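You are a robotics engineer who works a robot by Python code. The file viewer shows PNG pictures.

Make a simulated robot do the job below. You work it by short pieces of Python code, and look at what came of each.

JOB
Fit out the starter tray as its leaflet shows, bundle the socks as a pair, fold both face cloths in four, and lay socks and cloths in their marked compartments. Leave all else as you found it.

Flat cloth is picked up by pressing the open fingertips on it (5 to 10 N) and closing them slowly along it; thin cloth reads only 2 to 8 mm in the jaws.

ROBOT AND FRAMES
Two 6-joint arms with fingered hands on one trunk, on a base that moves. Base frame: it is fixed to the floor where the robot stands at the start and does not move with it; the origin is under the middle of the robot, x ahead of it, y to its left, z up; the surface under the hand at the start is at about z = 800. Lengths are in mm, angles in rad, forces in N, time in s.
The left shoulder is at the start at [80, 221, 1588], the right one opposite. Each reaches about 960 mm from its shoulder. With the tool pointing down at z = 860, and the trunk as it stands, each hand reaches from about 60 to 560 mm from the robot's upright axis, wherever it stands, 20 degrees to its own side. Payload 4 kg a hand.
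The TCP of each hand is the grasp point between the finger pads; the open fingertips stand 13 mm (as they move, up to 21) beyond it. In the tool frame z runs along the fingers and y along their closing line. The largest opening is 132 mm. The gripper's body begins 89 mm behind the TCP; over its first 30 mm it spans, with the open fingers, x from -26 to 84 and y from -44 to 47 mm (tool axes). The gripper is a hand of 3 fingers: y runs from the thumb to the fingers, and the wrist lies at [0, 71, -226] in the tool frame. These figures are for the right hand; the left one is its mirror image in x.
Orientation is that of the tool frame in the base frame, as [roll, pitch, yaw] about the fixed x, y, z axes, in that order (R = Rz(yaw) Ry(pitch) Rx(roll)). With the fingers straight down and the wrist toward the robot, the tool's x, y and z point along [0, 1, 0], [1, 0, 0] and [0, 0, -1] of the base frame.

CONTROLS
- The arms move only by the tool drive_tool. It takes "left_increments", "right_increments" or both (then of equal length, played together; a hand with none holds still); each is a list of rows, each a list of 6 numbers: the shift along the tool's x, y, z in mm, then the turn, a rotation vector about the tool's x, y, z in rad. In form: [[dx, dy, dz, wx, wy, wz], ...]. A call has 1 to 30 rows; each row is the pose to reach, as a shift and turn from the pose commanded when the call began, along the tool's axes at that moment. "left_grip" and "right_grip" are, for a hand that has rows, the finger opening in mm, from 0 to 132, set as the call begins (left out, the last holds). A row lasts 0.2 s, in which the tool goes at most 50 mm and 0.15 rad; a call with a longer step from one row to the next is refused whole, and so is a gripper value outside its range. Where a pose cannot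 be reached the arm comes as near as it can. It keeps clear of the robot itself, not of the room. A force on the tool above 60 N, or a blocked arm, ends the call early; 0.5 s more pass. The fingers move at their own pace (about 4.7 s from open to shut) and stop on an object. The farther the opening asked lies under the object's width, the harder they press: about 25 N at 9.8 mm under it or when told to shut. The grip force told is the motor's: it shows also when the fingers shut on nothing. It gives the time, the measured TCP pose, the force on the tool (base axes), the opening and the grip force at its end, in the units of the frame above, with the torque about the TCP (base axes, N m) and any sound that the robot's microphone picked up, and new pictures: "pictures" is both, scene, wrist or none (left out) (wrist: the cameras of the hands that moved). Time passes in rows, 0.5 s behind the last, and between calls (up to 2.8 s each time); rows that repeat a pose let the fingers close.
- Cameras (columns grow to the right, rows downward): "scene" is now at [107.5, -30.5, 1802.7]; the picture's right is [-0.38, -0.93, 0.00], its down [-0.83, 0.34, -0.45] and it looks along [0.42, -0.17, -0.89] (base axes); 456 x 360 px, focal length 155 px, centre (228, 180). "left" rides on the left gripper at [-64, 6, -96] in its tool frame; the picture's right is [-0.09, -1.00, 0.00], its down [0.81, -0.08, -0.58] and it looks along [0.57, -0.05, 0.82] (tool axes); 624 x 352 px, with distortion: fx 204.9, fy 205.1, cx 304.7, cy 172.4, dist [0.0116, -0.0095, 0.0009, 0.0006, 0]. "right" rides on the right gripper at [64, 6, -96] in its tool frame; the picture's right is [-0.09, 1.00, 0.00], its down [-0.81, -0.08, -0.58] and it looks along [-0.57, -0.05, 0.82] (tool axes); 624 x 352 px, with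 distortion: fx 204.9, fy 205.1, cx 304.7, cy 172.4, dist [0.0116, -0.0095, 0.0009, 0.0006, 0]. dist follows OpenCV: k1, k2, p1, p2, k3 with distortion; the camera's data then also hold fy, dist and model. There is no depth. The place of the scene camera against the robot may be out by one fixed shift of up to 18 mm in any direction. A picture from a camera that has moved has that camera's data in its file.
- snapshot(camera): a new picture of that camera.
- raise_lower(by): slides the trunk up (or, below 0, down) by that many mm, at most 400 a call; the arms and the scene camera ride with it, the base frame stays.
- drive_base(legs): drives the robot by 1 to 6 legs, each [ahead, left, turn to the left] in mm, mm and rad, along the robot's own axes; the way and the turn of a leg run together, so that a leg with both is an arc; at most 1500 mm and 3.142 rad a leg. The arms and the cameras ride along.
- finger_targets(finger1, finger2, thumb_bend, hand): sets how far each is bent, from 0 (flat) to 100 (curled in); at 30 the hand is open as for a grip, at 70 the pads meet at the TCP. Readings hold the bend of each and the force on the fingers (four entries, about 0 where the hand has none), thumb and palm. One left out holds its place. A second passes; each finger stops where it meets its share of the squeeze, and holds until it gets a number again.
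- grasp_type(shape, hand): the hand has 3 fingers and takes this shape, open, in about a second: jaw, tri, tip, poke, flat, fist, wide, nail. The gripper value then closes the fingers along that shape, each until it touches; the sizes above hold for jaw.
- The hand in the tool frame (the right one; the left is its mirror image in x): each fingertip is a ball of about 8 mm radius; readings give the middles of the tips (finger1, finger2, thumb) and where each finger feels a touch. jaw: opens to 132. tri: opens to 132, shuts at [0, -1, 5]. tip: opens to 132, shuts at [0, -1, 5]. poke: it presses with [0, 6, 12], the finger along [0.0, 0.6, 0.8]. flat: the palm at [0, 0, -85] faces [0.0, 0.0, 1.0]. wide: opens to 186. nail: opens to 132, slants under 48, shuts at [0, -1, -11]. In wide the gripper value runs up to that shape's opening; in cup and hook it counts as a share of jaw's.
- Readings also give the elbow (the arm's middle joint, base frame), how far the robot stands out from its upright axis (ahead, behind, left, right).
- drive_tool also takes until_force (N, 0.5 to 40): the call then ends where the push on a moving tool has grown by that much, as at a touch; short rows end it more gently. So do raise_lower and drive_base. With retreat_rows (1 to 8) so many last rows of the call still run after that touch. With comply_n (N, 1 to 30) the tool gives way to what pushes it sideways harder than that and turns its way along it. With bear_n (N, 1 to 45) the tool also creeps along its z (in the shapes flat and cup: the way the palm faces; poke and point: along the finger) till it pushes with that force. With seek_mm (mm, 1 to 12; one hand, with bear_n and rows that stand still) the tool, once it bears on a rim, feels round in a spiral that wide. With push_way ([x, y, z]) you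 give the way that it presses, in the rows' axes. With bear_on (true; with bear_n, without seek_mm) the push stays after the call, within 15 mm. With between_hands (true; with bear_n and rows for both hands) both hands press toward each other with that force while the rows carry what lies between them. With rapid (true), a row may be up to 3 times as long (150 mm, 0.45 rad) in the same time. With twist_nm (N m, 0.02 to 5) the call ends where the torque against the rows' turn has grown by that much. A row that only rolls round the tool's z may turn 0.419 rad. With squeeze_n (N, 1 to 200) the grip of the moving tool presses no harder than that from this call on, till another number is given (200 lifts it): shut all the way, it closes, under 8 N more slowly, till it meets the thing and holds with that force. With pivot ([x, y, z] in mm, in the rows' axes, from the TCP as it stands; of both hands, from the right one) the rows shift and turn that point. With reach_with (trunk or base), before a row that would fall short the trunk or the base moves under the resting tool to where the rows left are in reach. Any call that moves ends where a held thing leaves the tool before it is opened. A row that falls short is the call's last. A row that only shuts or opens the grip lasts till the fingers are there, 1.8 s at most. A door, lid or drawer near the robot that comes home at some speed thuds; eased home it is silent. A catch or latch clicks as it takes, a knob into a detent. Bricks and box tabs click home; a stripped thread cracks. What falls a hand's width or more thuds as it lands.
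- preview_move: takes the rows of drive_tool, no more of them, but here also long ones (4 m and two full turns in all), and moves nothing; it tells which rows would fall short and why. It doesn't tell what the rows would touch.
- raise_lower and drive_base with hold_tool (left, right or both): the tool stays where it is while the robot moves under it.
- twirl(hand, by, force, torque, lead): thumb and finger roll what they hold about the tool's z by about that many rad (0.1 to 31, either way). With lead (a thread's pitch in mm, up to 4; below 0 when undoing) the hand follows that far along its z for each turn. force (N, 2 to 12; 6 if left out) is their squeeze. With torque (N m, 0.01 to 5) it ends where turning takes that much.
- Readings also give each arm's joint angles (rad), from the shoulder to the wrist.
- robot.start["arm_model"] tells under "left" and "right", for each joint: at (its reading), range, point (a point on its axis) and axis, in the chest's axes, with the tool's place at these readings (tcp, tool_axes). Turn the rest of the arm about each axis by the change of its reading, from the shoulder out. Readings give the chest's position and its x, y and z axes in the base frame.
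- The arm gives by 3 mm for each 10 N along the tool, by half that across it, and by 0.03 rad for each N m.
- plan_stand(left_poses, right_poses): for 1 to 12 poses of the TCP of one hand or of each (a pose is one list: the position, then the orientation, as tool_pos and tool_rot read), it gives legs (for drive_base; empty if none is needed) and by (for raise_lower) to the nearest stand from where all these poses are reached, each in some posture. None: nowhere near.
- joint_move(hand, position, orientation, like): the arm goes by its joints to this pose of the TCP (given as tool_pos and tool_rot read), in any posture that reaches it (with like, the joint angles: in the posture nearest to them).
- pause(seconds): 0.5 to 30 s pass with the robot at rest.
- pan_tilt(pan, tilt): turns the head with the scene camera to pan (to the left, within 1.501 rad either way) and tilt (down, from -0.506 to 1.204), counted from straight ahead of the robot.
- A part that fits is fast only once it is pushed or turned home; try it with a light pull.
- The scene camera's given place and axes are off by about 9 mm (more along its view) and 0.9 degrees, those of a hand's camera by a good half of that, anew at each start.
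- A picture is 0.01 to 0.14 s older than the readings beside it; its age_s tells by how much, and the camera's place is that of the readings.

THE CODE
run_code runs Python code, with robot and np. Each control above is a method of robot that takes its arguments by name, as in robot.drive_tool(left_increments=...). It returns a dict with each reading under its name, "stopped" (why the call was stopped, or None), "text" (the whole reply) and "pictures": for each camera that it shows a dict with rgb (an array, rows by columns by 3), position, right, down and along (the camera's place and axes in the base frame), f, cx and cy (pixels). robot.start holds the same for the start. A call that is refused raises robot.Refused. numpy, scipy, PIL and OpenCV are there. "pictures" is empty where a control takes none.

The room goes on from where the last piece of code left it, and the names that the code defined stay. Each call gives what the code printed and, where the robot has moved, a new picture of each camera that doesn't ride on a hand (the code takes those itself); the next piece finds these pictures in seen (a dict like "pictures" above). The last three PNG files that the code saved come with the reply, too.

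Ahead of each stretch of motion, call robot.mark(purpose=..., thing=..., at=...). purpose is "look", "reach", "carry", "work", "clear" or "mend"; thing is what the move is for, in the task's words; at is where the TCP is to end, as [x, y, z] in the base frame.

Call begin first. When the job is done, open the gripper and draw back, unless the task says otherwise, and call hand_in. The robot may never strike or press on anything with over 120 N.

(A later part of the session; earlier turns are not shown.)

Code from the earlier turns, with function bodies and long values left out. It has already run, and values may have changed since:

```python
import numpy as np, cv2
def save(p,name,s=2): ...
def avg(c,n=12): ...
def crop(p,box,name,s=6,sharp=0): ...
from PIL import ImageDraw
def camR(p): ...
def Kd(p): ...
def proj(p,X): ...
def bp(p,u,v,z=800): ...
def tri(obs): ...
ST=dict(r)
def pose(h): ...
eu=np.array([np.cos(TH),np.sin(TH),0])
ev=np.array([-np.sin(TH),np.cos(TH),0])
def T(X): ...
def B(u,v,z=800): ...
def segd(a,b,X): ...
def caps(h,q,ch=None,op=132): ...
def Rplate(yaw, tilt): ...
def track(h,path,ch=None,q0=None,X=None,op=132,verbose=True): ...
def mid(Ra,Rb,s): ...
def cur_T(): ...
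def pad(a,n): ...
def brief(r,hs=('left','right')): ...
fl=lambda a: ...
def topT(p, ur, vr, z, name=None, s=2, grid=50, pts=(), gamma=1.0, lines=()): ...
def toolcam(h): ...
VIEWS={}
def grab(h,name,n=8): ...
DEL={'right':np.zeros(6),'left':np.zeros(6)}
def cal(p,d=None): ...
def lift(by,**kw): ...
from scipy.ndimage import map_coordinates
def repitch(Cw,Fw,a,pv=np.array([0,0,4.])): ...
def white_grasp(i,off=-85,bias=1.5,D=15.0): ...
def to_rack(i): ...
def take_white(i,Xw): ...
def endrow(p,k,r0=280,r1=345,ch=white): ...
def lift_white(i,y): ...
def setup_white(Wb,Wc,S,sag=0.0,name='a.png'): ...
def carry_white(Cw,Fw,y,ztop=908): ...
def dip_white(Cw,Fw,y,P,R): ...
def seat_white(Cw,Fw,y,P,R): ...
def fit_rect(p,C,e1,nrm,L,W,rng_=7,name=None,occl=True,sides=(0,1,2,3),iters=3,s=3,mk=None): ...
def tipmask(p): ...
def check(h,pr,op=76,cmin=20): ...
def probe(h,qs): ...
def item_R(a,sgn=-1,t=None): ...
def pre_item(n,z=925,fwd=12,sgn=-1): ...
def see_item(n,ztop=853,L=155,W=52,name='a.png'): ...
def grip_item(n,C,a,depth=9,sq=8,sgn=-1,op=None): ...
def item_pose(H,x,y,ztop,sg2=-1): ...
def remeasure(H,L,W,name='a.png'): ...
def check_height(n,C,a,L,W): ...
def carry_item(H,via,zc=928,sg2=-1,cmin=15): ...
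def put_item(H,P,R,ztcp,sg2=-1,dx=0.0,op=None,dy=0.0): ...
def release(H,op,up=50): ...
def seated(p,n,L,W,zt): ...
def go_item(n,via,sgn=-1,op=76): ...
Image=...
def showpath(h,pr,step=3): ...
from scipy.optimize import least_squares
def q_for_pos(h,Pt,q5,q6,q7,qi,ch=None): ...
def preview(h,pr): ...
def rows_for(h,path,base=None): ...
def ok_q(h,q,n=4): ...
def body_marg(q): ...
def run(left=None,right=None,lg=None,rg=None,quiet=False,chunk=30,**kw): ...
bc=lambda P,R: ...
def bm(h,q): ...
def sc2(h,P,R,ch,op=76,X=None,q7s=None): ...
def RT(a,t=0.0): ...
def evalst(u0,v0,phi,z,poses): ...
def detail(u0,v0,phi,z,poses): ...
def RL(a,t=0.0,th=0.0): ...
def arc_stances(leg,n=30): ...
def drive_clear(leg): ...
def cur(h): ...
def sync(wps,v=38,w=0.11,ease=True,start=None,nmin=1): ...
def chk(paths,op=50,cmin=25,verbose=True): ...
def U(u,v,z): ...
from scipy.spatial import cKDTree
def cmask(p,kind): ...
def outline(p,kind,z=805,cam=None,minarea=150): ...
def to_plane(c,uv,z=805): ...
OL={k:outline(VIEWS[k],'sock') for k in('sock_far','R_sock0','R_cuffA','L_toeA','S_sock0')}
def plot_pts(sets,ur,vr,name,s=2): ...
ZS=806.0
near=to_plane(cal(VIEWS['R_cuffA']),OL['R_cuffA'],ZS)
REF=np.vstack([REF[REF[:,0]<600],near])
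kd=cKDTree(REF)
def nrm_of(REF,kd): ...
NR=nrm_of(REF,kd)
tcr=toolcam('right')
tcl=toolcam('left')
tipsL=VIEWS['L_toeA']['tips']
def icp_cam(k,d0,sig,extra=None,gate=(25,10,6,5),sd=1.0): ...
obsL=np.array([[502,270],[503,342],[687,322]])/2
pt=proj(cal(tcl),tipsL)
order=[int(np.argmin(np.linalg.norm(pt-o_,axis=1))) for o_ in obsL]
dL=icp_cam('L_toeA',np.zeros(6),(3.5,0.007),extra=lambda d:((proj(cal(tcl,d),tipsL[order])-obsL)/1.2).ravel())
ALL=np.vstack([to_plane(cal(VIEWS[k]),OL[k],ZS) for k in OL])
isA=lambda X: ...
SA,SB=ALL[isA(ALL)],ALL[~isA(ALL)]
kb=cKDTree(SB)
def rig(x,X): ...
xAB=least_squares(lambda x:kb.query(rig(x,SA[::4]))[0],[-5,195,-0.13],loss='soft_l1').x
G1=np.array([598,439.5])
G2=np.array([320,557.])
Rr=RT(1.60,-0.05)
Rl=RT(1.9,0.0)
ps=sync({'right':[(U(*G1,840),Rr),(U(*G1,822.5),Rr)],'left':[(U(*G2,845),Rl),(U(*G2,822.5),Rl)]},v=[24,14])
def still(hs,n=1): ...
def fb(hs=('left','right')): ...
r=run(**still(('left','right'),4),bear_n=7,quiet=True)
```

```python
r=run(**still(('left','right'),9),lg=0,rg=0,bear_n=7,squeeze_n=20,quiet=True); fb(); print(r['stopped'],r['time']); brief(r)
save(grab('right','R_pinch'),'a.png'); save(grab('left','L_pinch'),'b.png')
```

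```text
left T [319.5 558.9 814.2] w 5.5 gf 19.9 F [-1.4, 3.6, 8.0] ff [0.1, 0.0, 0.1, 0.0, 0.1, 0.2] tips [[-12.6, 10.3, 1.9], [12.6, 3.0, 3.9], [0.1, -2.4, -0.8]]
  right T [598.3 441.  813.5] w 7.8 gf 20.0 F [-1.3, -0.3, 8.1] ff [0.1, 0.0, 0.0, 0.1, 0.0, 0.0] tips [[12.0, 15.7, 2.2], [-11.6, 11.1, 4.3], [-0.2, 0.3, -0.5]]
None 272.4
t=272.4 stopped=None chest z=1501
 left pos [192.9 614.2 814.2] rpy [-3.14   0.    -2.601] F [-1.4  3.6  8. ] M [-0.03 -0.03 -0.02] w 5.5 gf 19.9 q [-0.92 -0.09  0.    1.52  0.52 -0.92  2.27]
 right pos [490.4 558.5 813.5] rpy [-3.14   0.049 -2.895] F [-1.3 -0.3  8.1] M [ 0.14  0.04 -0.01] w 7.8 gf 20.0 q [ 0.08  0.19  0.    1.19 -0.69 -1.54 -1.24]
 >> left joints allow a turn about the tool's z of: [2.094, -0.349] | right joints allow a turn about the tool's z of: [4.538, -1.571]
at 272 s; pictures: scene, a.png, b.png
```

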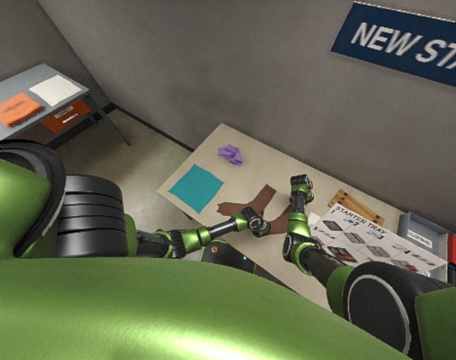

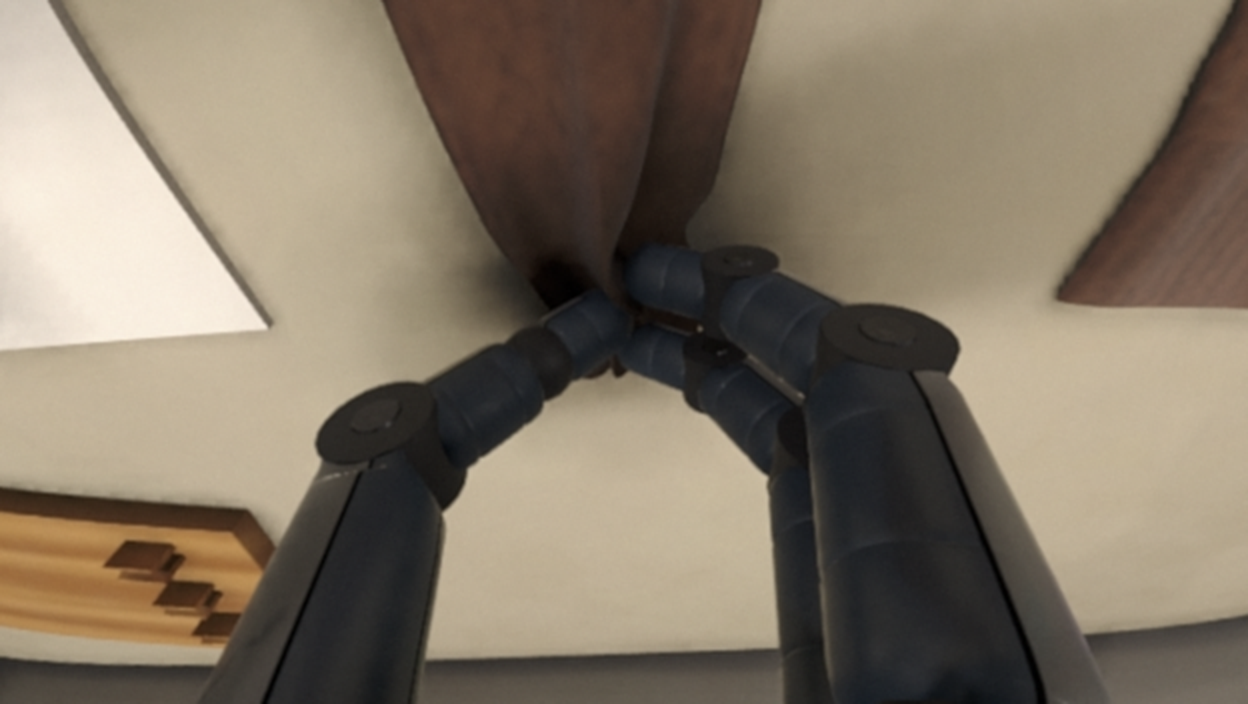

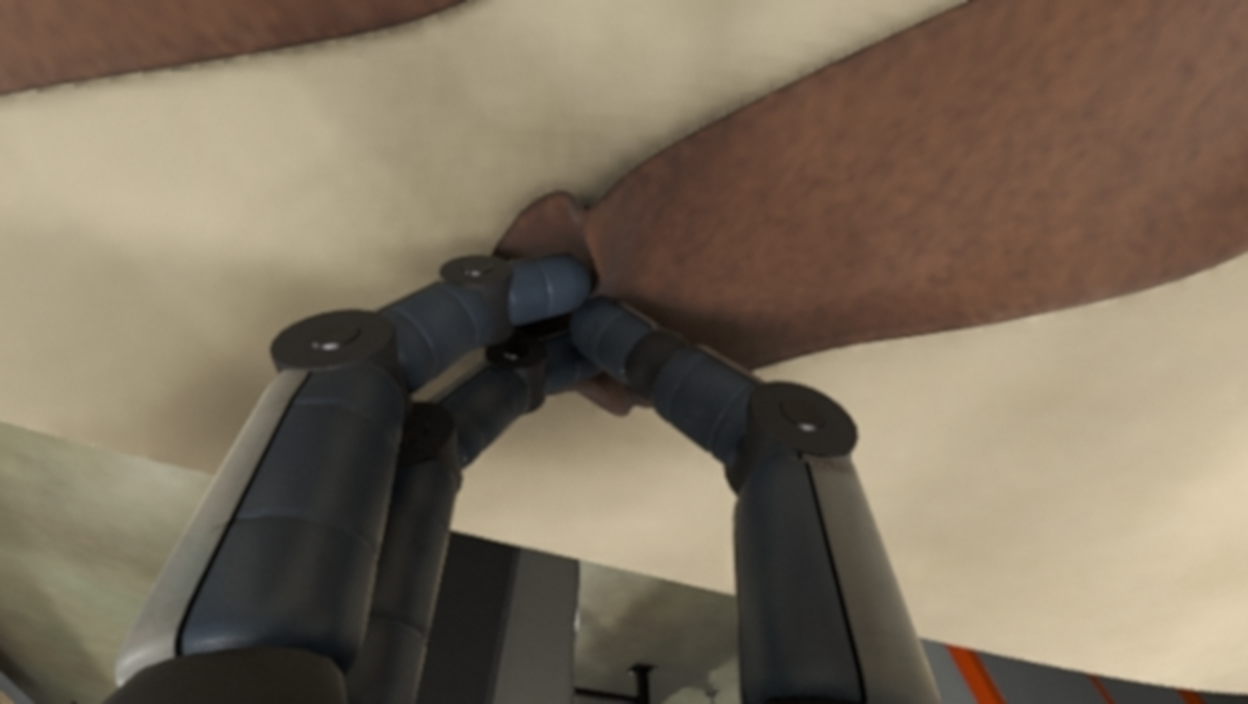

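```python
G1t,G2t=rig(xAB,np.array([G1,G2])); dy=xAB[2]
yR=np.array([np.cos(1.6+dy),np.sin(1.6+dy)]); yL=np.array([np.cos(1.9+dy),np.sin(1.9+dy)])
G1t=G1t-6*yR; G2t=G2t-16*yL
e=(G2t-G1t)/np.linalg.norm(G2t-G1t); nn=np.array([-e[1],e[0]]); print(G1t,G2t,nn,np.linalg.norm(G2t-G1t),(rig(xAB,SA)-G1t)@nn if False else ((rig(xAB,SA)-G1t)@nn).max())
h1=G1t+105*nn; h2=G2t+105*nn
ps=sync({'right':[(U(596,444,850),RT(1.6,-0.08)),(U(575,474,930),RT(1.55,-0.3)),(U(*h1,965),RT(1.6+dy,-0.42))],
         'left':[(U(322,556,850),RT(1.9,0)),(U(305,595,930),RT(1.85,-0.05)),(U(*h2,965),RT(1.9+dy,-0.1))]},v=[16,26,26],w=0.08)
if chk(ps,op=10):
    robot.mark(purpose='carry',thing='sock, onto the other sock',at=fl(U(*G1t,825)))
    r=run(**ps,quiet=True); fb()
    save(grab('right','R_hang'),'a.png'); save(grab('left','L_hang'),'b.png'); p=avg('scene',8); crop(p,(170,140,350,280),'c.png',6)
```

```text
[583.737 609.704] [330.462 758.443] [-0.506 -0.862] 293.72020949238606 572.1204916060415
right 11 rows {'clear': 68.51, 'marg': 0.06, 'jump': 0.11} end q [-0.27 -0.06  0.    1.88 -0.83 -1.94 -0.94]
   body 0.78 q6min -1.94 q4min 1.2
left 11 rows {'clear': 187.95, 'marg': 0.38, 'jump': 0.1} end q [-0.67 -0.35  0.    2.19  0.56 -1.41  2.07]
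   body 0.5 q6min -1.41 q4min 1.53
  left T [277.3 667.5 962.5] w 4.7 gf 20.0 F [-0.2, 0.1, -0.6] ff [0.0, 0.0, 0.0, 0.1, 0.1, 0.0] tips [[-12.6, 10.3, 1.9], [12.5, 1.5, 3.6], [0.1, -2.4, -0.8]]
  right T [530.8 518.2 962.3] w 6.2 gf 19.9 F [1.6, -0.3, -0.4] ff [0.0, 0.0, 0.0, 0.1, 0.1, 0.0] tips [[12.0, 15.7, 2.2], [-11.6, 11.1, 4.3], [-0.2, 0.3, -0.5]]
at 276 s; pictures: scene, a.png, b.png, c.png
```

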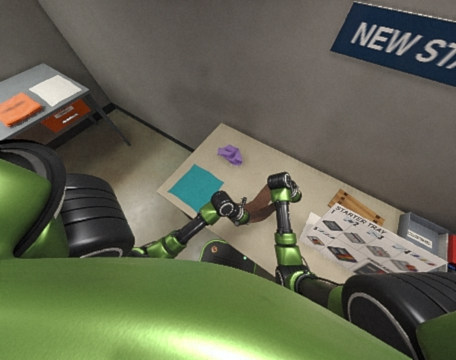

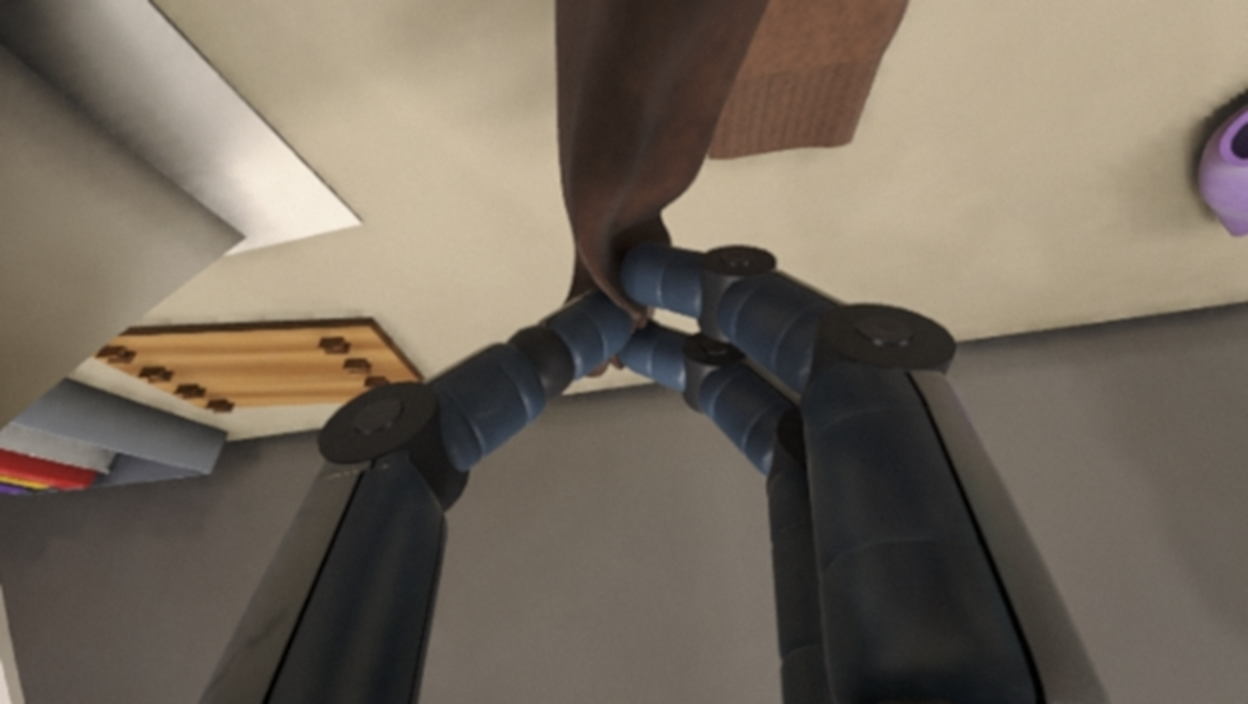

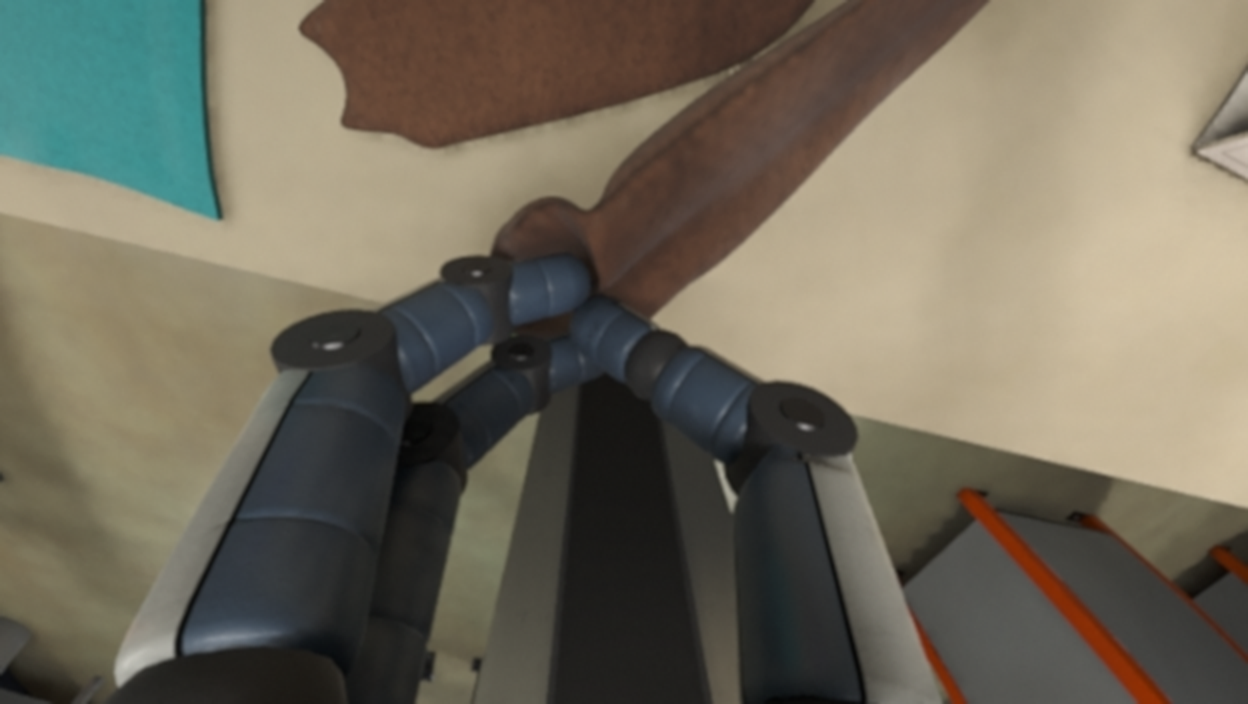

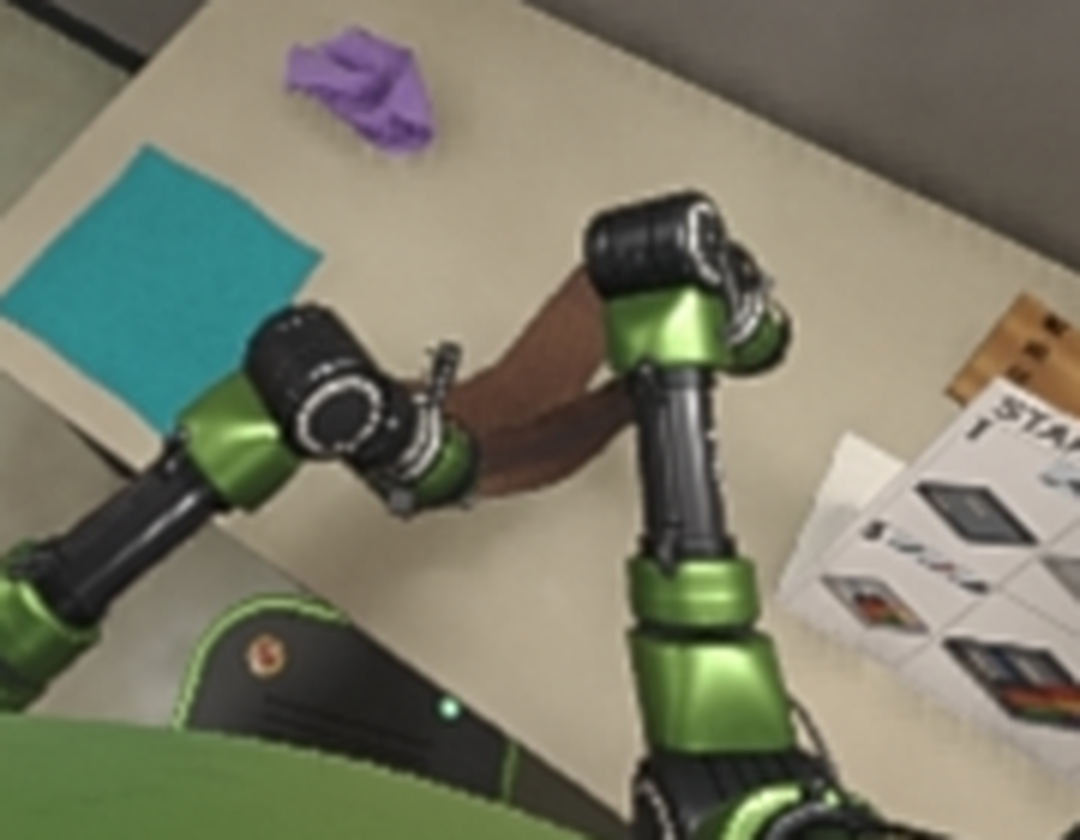

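```python
def scene(name,n=10):
    p=avg('scene',n); p['h']='scene'; VIEWS[name]=p; return p
S=cal(scene('S_hang')); Lh=cal(VIEWS['L_hang']); Rh=cal(VIEWS['R_hang'])
print(T(S['position']))
def curve_tri(c1,pts1,c2,poly2):
    poly2=np.array(poly2,float); tt=np.linspace(0,len(poly2)-1,200); q=np.c_[np.interp(tt,range(len(poly2)),poly2[:,0]),np.interp(tt,range(len(poly2)),poly2[:,1])]
    for a in pts1:
        best=min(((np.abs(np.array(e)).sum(),X,k) for k,b in enumerate(q) for X,e in [tri([(c1,*a),(c2,*b)])]),key=lambda x:x[0]); X=T(best[1])
        print(np.round(a,1),'->',X.round(),'err',round(best[0],1),'k',best[2],'off line',round((X[:2]-h1)@nn))
sc=lambda pts:[np.array(a)/6+[170,140] for a in pts]
outer=sc([(478,497),(510,494),(545,486),(575,470),(605,442),(632,418)]); inner=sc([(478,462),(510,440),(545,420),(580,395),(610,378),(632,372)])
print('outer'); curve_tri(Lh,np.array([(690,285),(760,225),(850,140),(920,62),(980,5)])/2,S,outer)
print('inner'); curve_tri(Lh,np.array([(625,160),(700,105),(770,50),(845,3)])/2,S,inner)
for a in outer: print([ (z,round((T(bp(S,*a,z))[:2]-h1)@nn)) for z in (830,860,890,920)])
```

```text
[ 101.073  617.301 1727.354]
outer
[345.  142.5] -> [293. 626. 942.] err 26.4 k 0 off line 28
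[380.  112.5] -> [308. 613. 915.] err 0.3 k 3 off line 32
[425.  70.] -> [344. 582. 886.] err 0.0 k 59 off line 41
[460.  31.] -> [379. 560. 866.] err 0.4 k 103 off line 42
[490.    2.5] -> [400. 550. 869.] err 0.2 k 130 off line 39
inner
[312.5  80. ] -> [322. 649. 937.] err 41.5 k 0 off line -6
[350.   52.5] -> [344. 635. 863.] err 10.6 k 0 off line -5
[385.  25.] -> [363. 623. 876.] err 0.4 k 23 off line -5
[422.5   1.5] -> [376. 614. 903.] err 0.3 k 47 off line -3
[(830, 20), (860, 24), (890, 28), (920, 31)]
[(830, 31), (860, 34), (890, 38), (920, 41)]
[(830, 39), (860, 42), (890, 45), (920, 48)]
[(830, 38), (860, 41), (890, 44), (920, 47)]
[(830, 27), (860, 31), (890, 34), (920, 38)]
[(830, 18), (860, 22), (890, 26), (920, 30)]
at 276 s; pictures: none, as the robot has not moved
```

```python
wp=lambda G,o_,z:U(*(G+o_*nn),z)
ps=sync({'right':[(wp(G1t,80,907),RT(1.6+dy,-0.32)),(wp(G1t,30,860),RT(1.6+dy,-0.2)),(wp(G1t,0,824),RT(1.6+dy,-0.12))],
         'left':[(wp(G2t,80,907),RT(1.9+dy,-0.06)),(wp(G2t,30,860),RT(1.9+dy,-0.03)),(wp(G2t,0,824),RT(1.9+dy,0))]},v=[22,18,14],w=0.08)
if chk(ps,op=10):
    r=run(**ps,quiet=True); fb()
    grab('right','R_laid'); grab('left','L_laid'); scene('S_laid')
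    def tview(keys,ur,vr,name,s=2,z=807,pts=(),lines=(),gamma=0.8):
        ims=[]
        for k in keys: topT(cal(VIEWS[k]),ur,vr,z,'tmp.jpg',s=s,pts=[],gamma=gamma,lines=lines); I=Image.open('tmp.jpg').copy(); D=ImageDraw.Draw(I); [D.point(((vr[1]-q[1])*s,(ur[1]-q[0])*s),fill=(0,255,0)) for q in pts]; ims.append(I)
        O=Image.new('RGB',(sum(i.width for i in ims),ims[0].height)); x=0
        for i in ims: O.paste(i,(x,0)); x+=i.width
        O.save(name)
    tview(['S_laid','L_laid','R_laid'],(240,660),(520,870),'a.png',s=1.7,pts=SB); save(VIEWS['R_laid'],'b.png'); save(VIEWS['L_laid'],'c.png')
```

```text
right 12 rows {'clear': 123.28, 'marg': 0.07, 'jump': 0.1} end q [-0.27  0.39  0.    0.94 -0.57 -1.74 -0.77]
   body 0.8 q6min -1.93 q4min 0.94
left 12 rows {'clear': 338.87, 'marg': 0.41, 'jump': 0.06} end q [-0.29 -0.17  0.    1.63  0.7  -1.41  1.59]
   body 0.5 q6min -1.41 q4min 1.63
  left T [330.1 758.4 821.5] w 4.7 gf 19.6 F [-0.7, 0.1, 0.2] ff [0.0, 0.0, 0.0, 0.0, 0.1, 0.1] tips [[-12.6, 10.3, 1.9], [12.5, 1.5, 3.6], [0.1, -2.4, -0.8]]
  right T [584.6 609.3 821.2] w 6.2 gf 20.0 F [0.2, -0.3, 0.1] ff [0.0, 0.1, 0.1, 0.0, 0.0, 0.0] tips [[12.0, 15.7, 2.2], [-11.6, 11.1, 4.3], [-0.2, 0.3, -0.5]]
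at 279 s; pictures: scene, a.png, b.png, c.png
```

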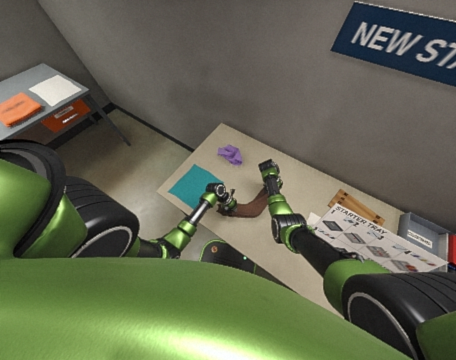

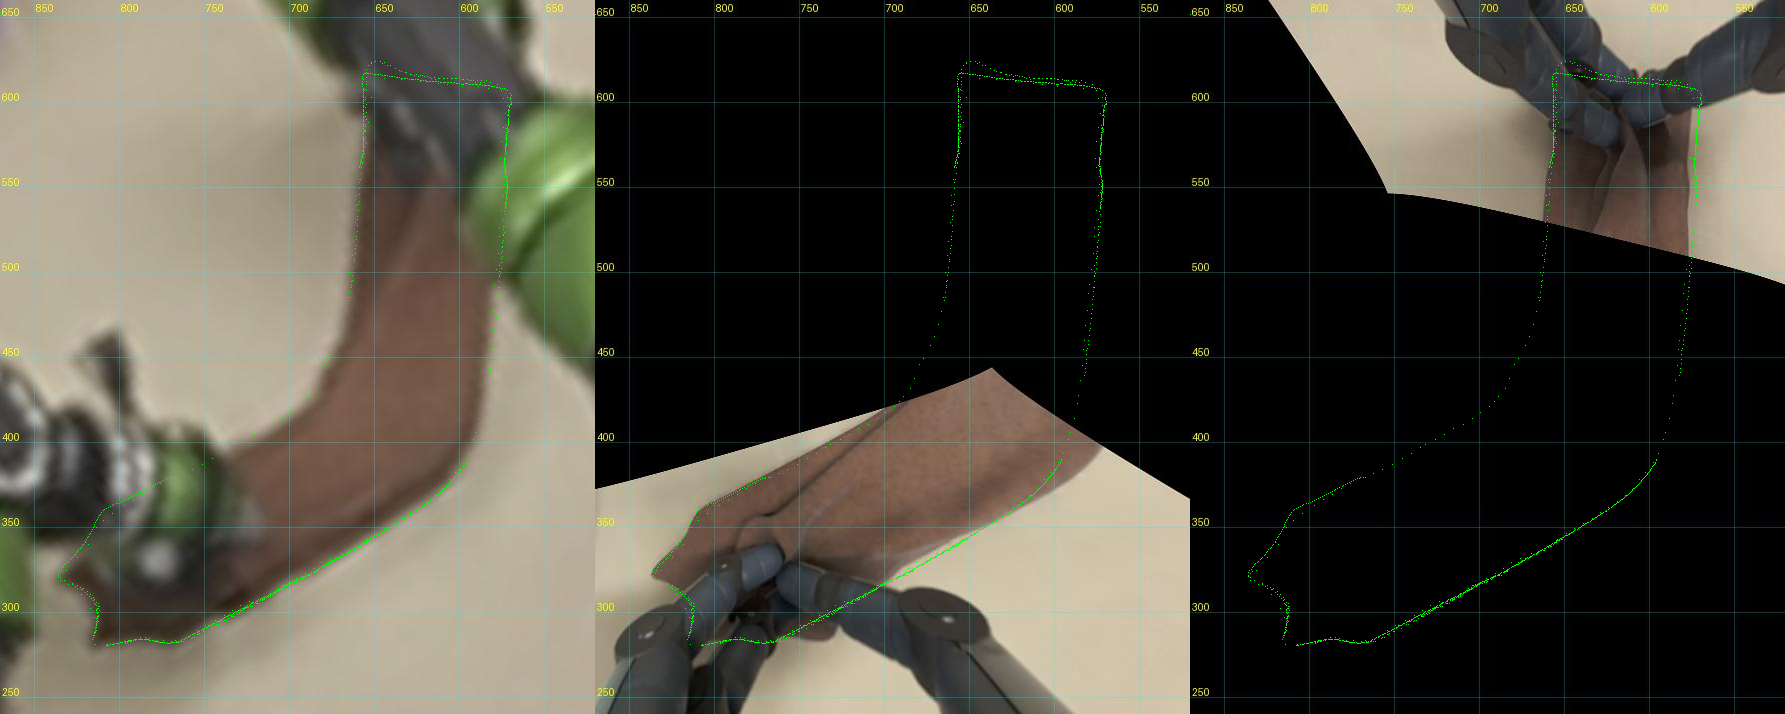

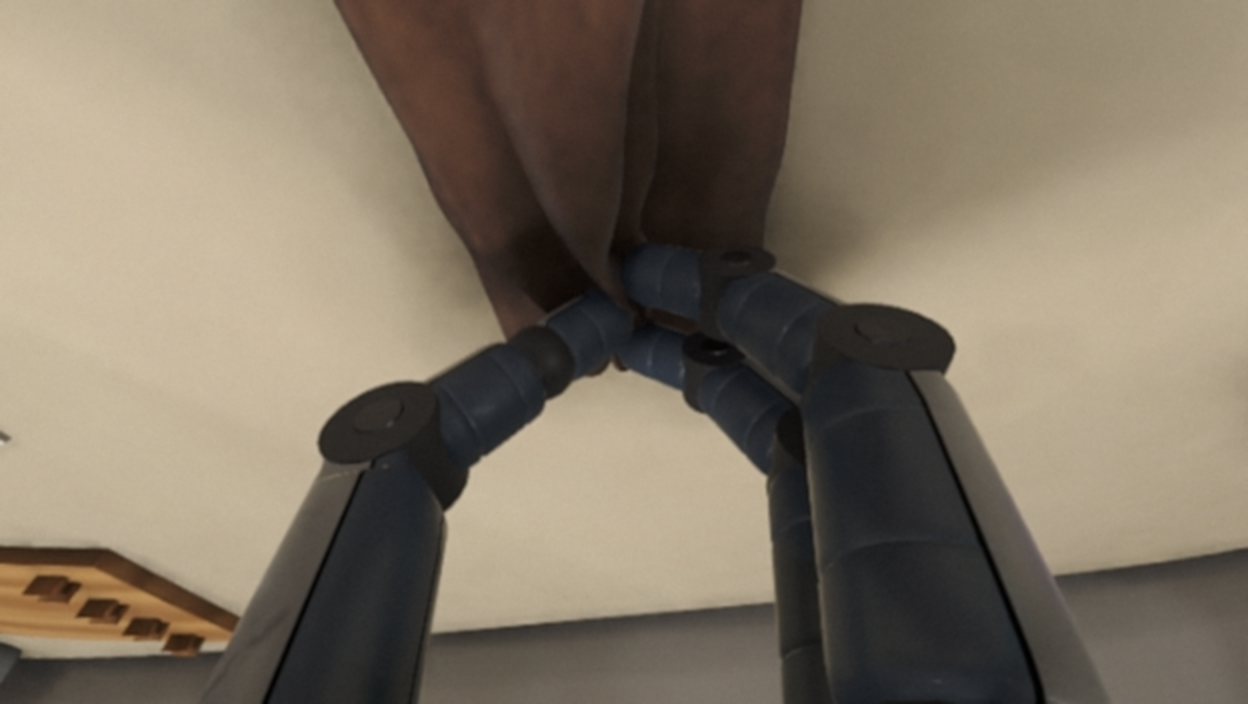

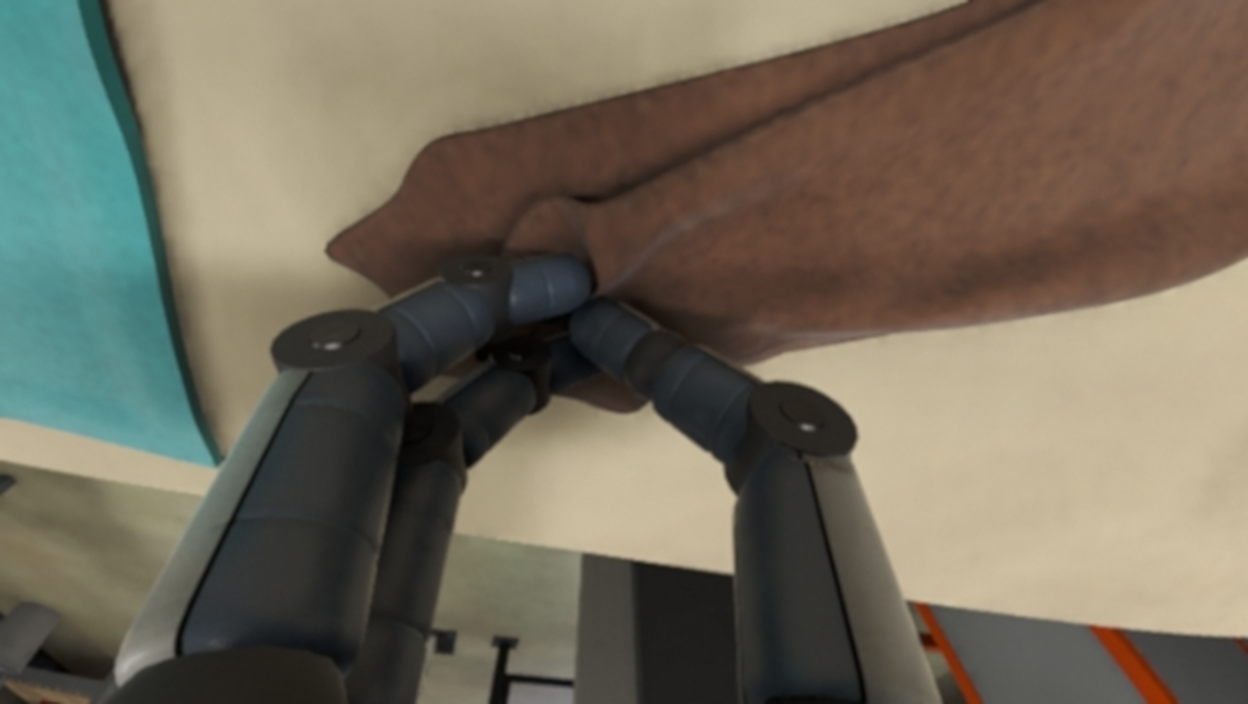

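```python
CMD={h:pose(h) for h in('left','right')}
robot.mark(purpose='clear',thing='sock',at=fl(pose('right')[0]+[0,0,40]))
r=run(**still(('left','right'),1),lg=44,rg=44,quiet=True); fb(); print(r['time'])
grab('right','R_rel'); grab('left','L_rel'); scene('S_rel')
tview(['S_rel','L_rel','R_rel'],(240,660),(520,870),'a.png',s=1.7,pts=SB); save(VIEWS['R_rel'],'b.png'); save(VIEWS['L_rel'],'c.png')
for z in (1501,1460,1420):
    for a0 in (2.5,2.7,2.9,3.04):
        ps_=[('left',(596,614,816),RL(a0,0,0)),('left',(596,614,870),RL(a0,0,0)),('left',(450,690,960),RL(a0-0.5,0,0.35)),('left',(325,790,835),RL(a0-1.0,0,0.6)),('left',(420,645,820),RL(2.05,0,0))]
        print(z,a0,[d[0] for d in evalst(12.2,578.4,0.343,z,ps_)[2]])
```

```text
left T [329.7 758.6 821.5] w 43.7 gf 0.0 F [-1.1, -0.2, -0.2] ff [0.0, 0.1, 0.0, 0.0, 0.1, 0.0] tips [[-12.2, 29.2, 5.6], [12.1, 30.0, 5.0], [0.0, -31.1, 4.2]]
  right T [584.4 609.  821.2] w 43.7 gf 0.0 F [0.3, -0.4, 0.5] ff [0.1, 0.0, 0.0, 0.0, 0.0, 0.0] tips [[12.1, 28.9, 4.5], [-11.4, 29.9, 5.8], [0.1, -31.6, 3.6]]
280.6
1501 2.5 [np.float64(0.6), np.float64(1.9), np.float64(4.4), np.float64(0.4), np.float64(3.4)]
1501 2.7 [np.float64(0.8), np.float64(0.4), np.float64(4.6), np.float64(1.5), np.float64(3.4)]
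1501 2.9 [np.float64(0.6), np.float64(0.1), np.float64(4.8), np.float64(2.7), np.float64(3.4)]
1501 3.04 [np.float64(0.7), np.float64(1.9), np.float64(4.2), np.float64(3.6), np.float64(3.4)]
1460 2.5 [np.float64(1.7), np.float64(2.4), np.float64(4.7), np.float64(-0.0), np.float64(3.8)]
1460 2.7 [np.float64(0.5), np.float64(0.2), np.float64(4.9), np.float64(1.1), np.float64(3.8)]
1460 2.9 [np.float64(0.2), np.float64(-0.0), np.float64(5.1), np.float64(2.4), np.float64(3.8)]
1460 3.04 [np.float64(1.7), np.float64(1.7), np.float64(3.5), np.float64(3.4), np.float64(3.8)]
1420 2.5 [np.float64(2.2), np.float64(2.3), np.float64(4.6), np.float64(-0.4), np.float64(4.1)]
1420 2.7 [np.float64(0.3), np.float64(0.1), np.float64(5.2), np.float64(0.8), np.float64(4.1)]
1420 2.9 [np.float64(0.0), np.float64(-0.1), np.float64(4.4), np.float64(2.1), np.float64(4.1)]
1420 3.04 [np.float64(1.8), np.float64(1.4), np.float64(3.0), np.float64(3.1), np.float64(4.1)]
at 281 s; pictures: scene, a.png, b.png, c.png
```

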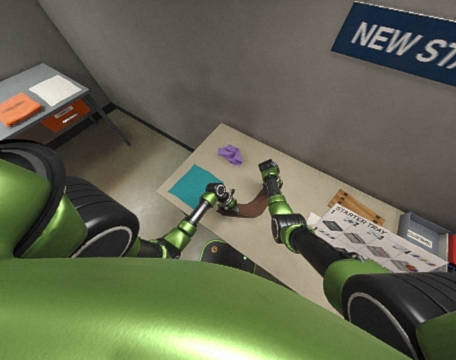

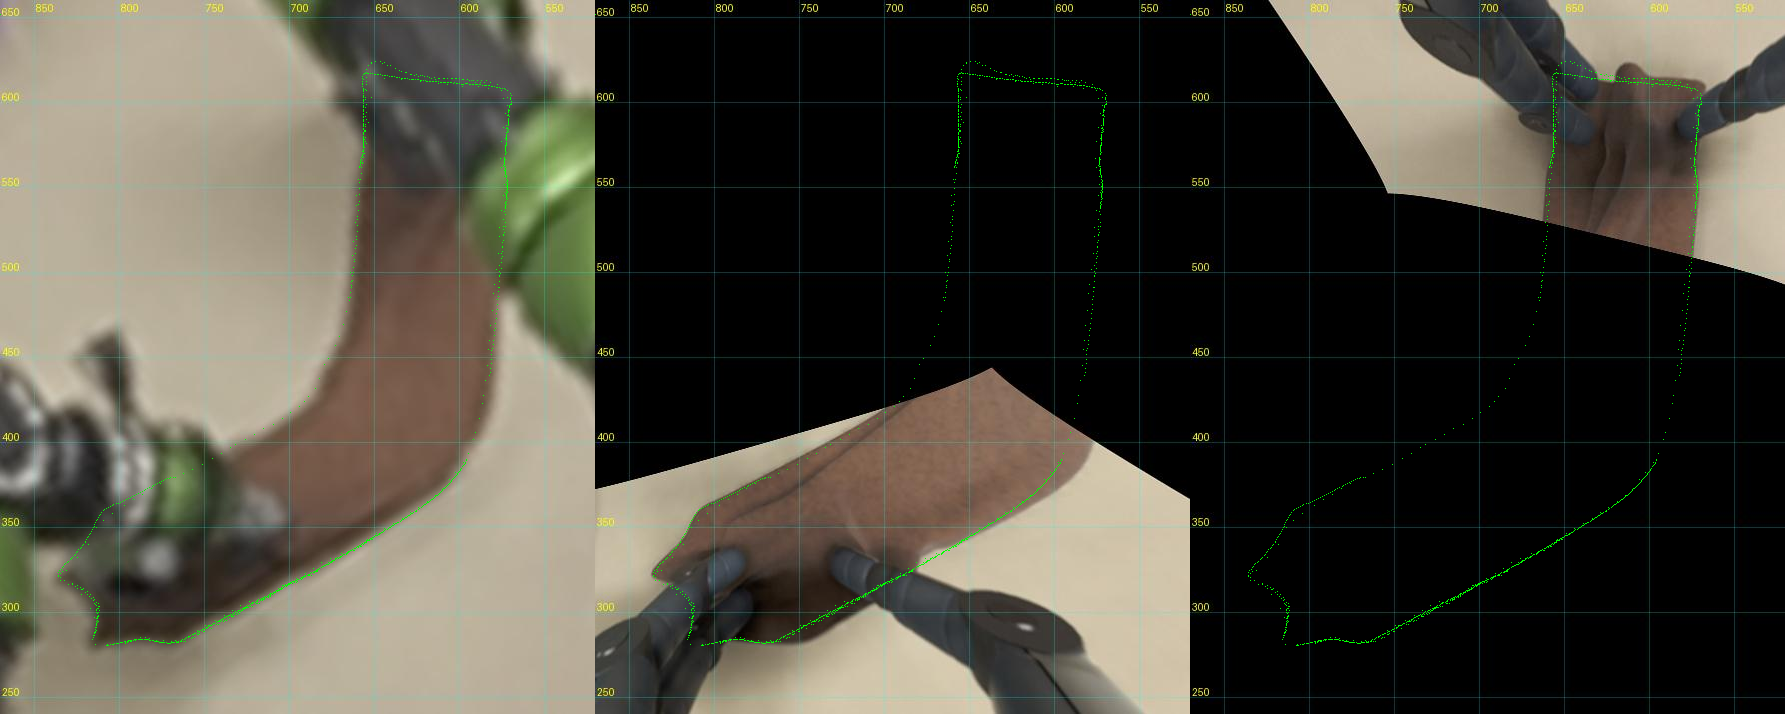

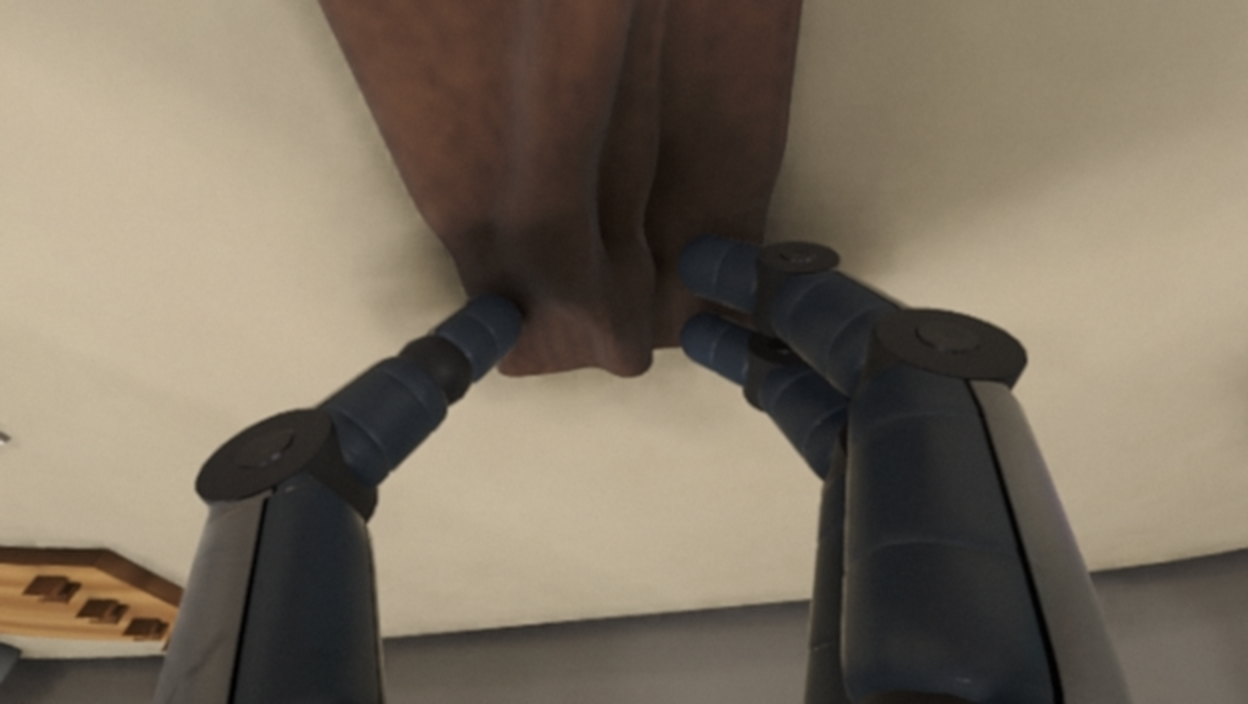

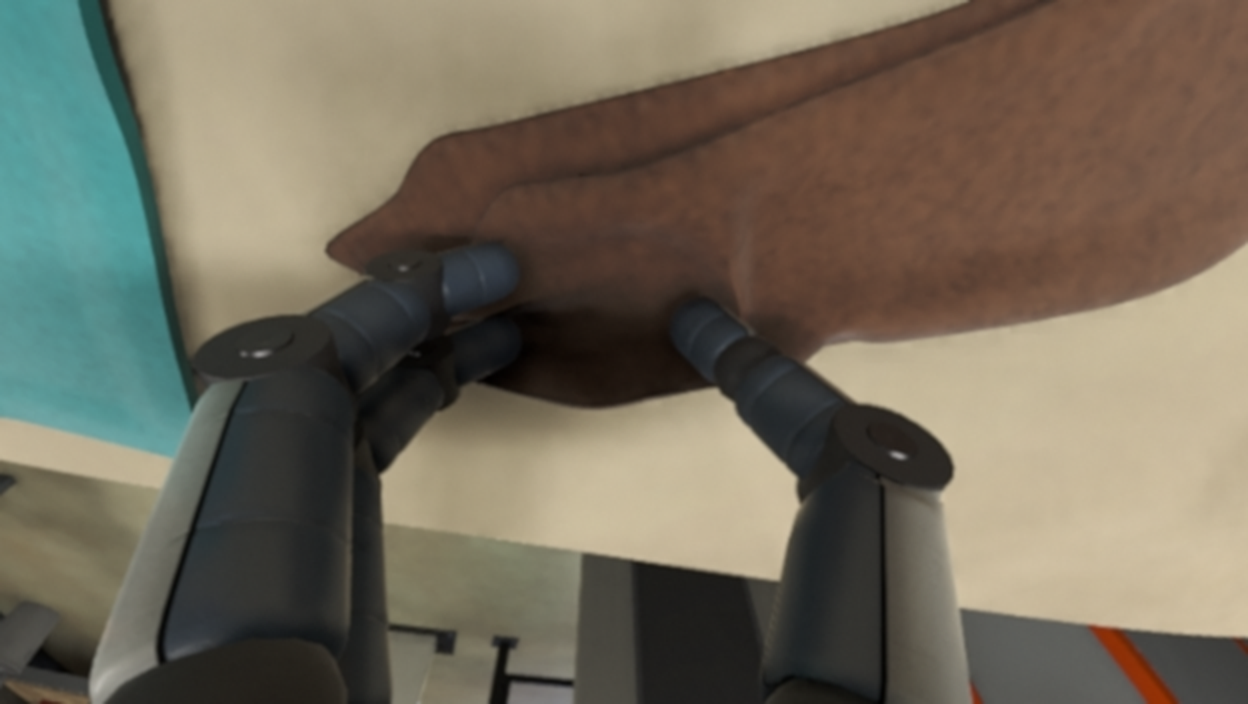

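```python
CMD={h:pose(h) for h in('left','right')}
aF=2.53
for th in (0.4,0.6,0.75): print(th,[d[0] for d in evalst(12.2,578.4,0.343,1456,[('left',(592,610,815),RL(aF)),('left',(530,655,895),RL(aF,0,0.1)),('left',(455,700,955),RL(aF,0,th/2)),('left',(321,782,832),RL(aF,0,th))])[2]])
o,Rb=cur_T(); Ptr=o+Rb@[230,-230,0]+[0,0,965]; Rtr=Rb@Rplate(1.5,-0.3); Rc=cur('right'); Lc=cur('left')
prr=sync({'right':[(Rc[0]+[0,0,40],Rc[1]),(U(450,505,930),mid(Rc[1],Rtr,0.6)),(Ptr,Rtr)]},v=40)['right']
pl=sync({'left':[(Lc[0]+[0,0,40],Lc[1]),(U(430,735,900),mid(Lc[1],RL(aF),0.55)),(U(588,612,905),RL(aF-0.03))]},v=30,w=0.08)['left']
print(len(prr),len(pl)); ps={'left':pl,'right':prr}
def armgap(ps):
    n=max(len(p) for p in ps.values()); Q={h:track(h,pad(list(ps[h]),n),verbose=False)['qs'] for h in ps}; g=[]
    for k in range(n):
        A=caps('left',Q['left'][k],None,50); Bq=caps('right',Q['right'][k],None,50)
        g.append(min(segd(a,b,np.linspace(c,d,8))-r1-r2 for a,b,r1 in A[1:] for c,d,r2 in Bq[1:]))
    return np.round(g)
print(armgap(ps)); ok=chk(ps)
if ok and armgap(ps).min()>30:
    robot.mark(purpose='reach',thing='socks (both cuffs)',at=fl(U(592,610,816)))
    r=run(**ps,lg=50,quiet=True); r=lift(-42); fb()
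    grab('left','L_cuffs'); grab('right','R_stack'); scene('S_stack'); tview(['S_stack','L_cuffs','R_stack'],(240,660),(520,870),'a.png',s=1.7,pts=SB,z=808); save(VIEWS['L_cuffs'],'b.png'); save(VIEWS['R_stack'],'c.png')
```

```text
0.4 [np.float64(1.8), np.float64(2.6), np.float64(3.0), np.float64(4.2)]
0.6 [np.float64(1.8), np.float64(2.6), np.float64(3.6), np.float64(3.5)]
0.75 [np.float64(1.8), np.float64(2.6), np.float64(4.1), np.float64(0.7)]
12 15
[137. 136. 133. 121. 100.  98. 112. 136. 161. 170. 176. 170. 156. 142. 136.]
left 15 rows {'clear': 223.86, 'marg': 0.32, 'jump': 0.14} end q [-0.64  0.47  0.    1.05  0.29 -0.88  2.68]
   body 0.65 q6min -1.48 q4min 1.05
right 12 rows {'clear': 106.88, 'marg': 0.09, 'jump': 0.19} end q [-0.63 -0.76  0.    2.37 -0.72 -1.85 -0.88]
   body 0.09 q6min -1.92 q4min 1.03
  left T [589.1 610.7 862.7] w 49.9 gf 0.1 F [-0.7, 0.0, -0.1] ff [0.0, 0.0, 0.0, 0.0, 0.0, 0.1] tips [[-11.5, 32.1, 5.9], [12.8, 33.0, 5.5], [-0.2, -34.5, 3.9]]
  right T [306.4 437.3 922.4] w 44.1 gf 0.0 F [0.8, -0.4, 0.6] ff [0.0, 0.1, 0.0, 0.0, 0.1, 0.0] tips [[12.1, 28.9, 4.5], [-11.4, 29.9, 5.8], [0.1, -31.6, 3.6]]
at 285 s; pictures: scene, a.png, b.png, c.png
```

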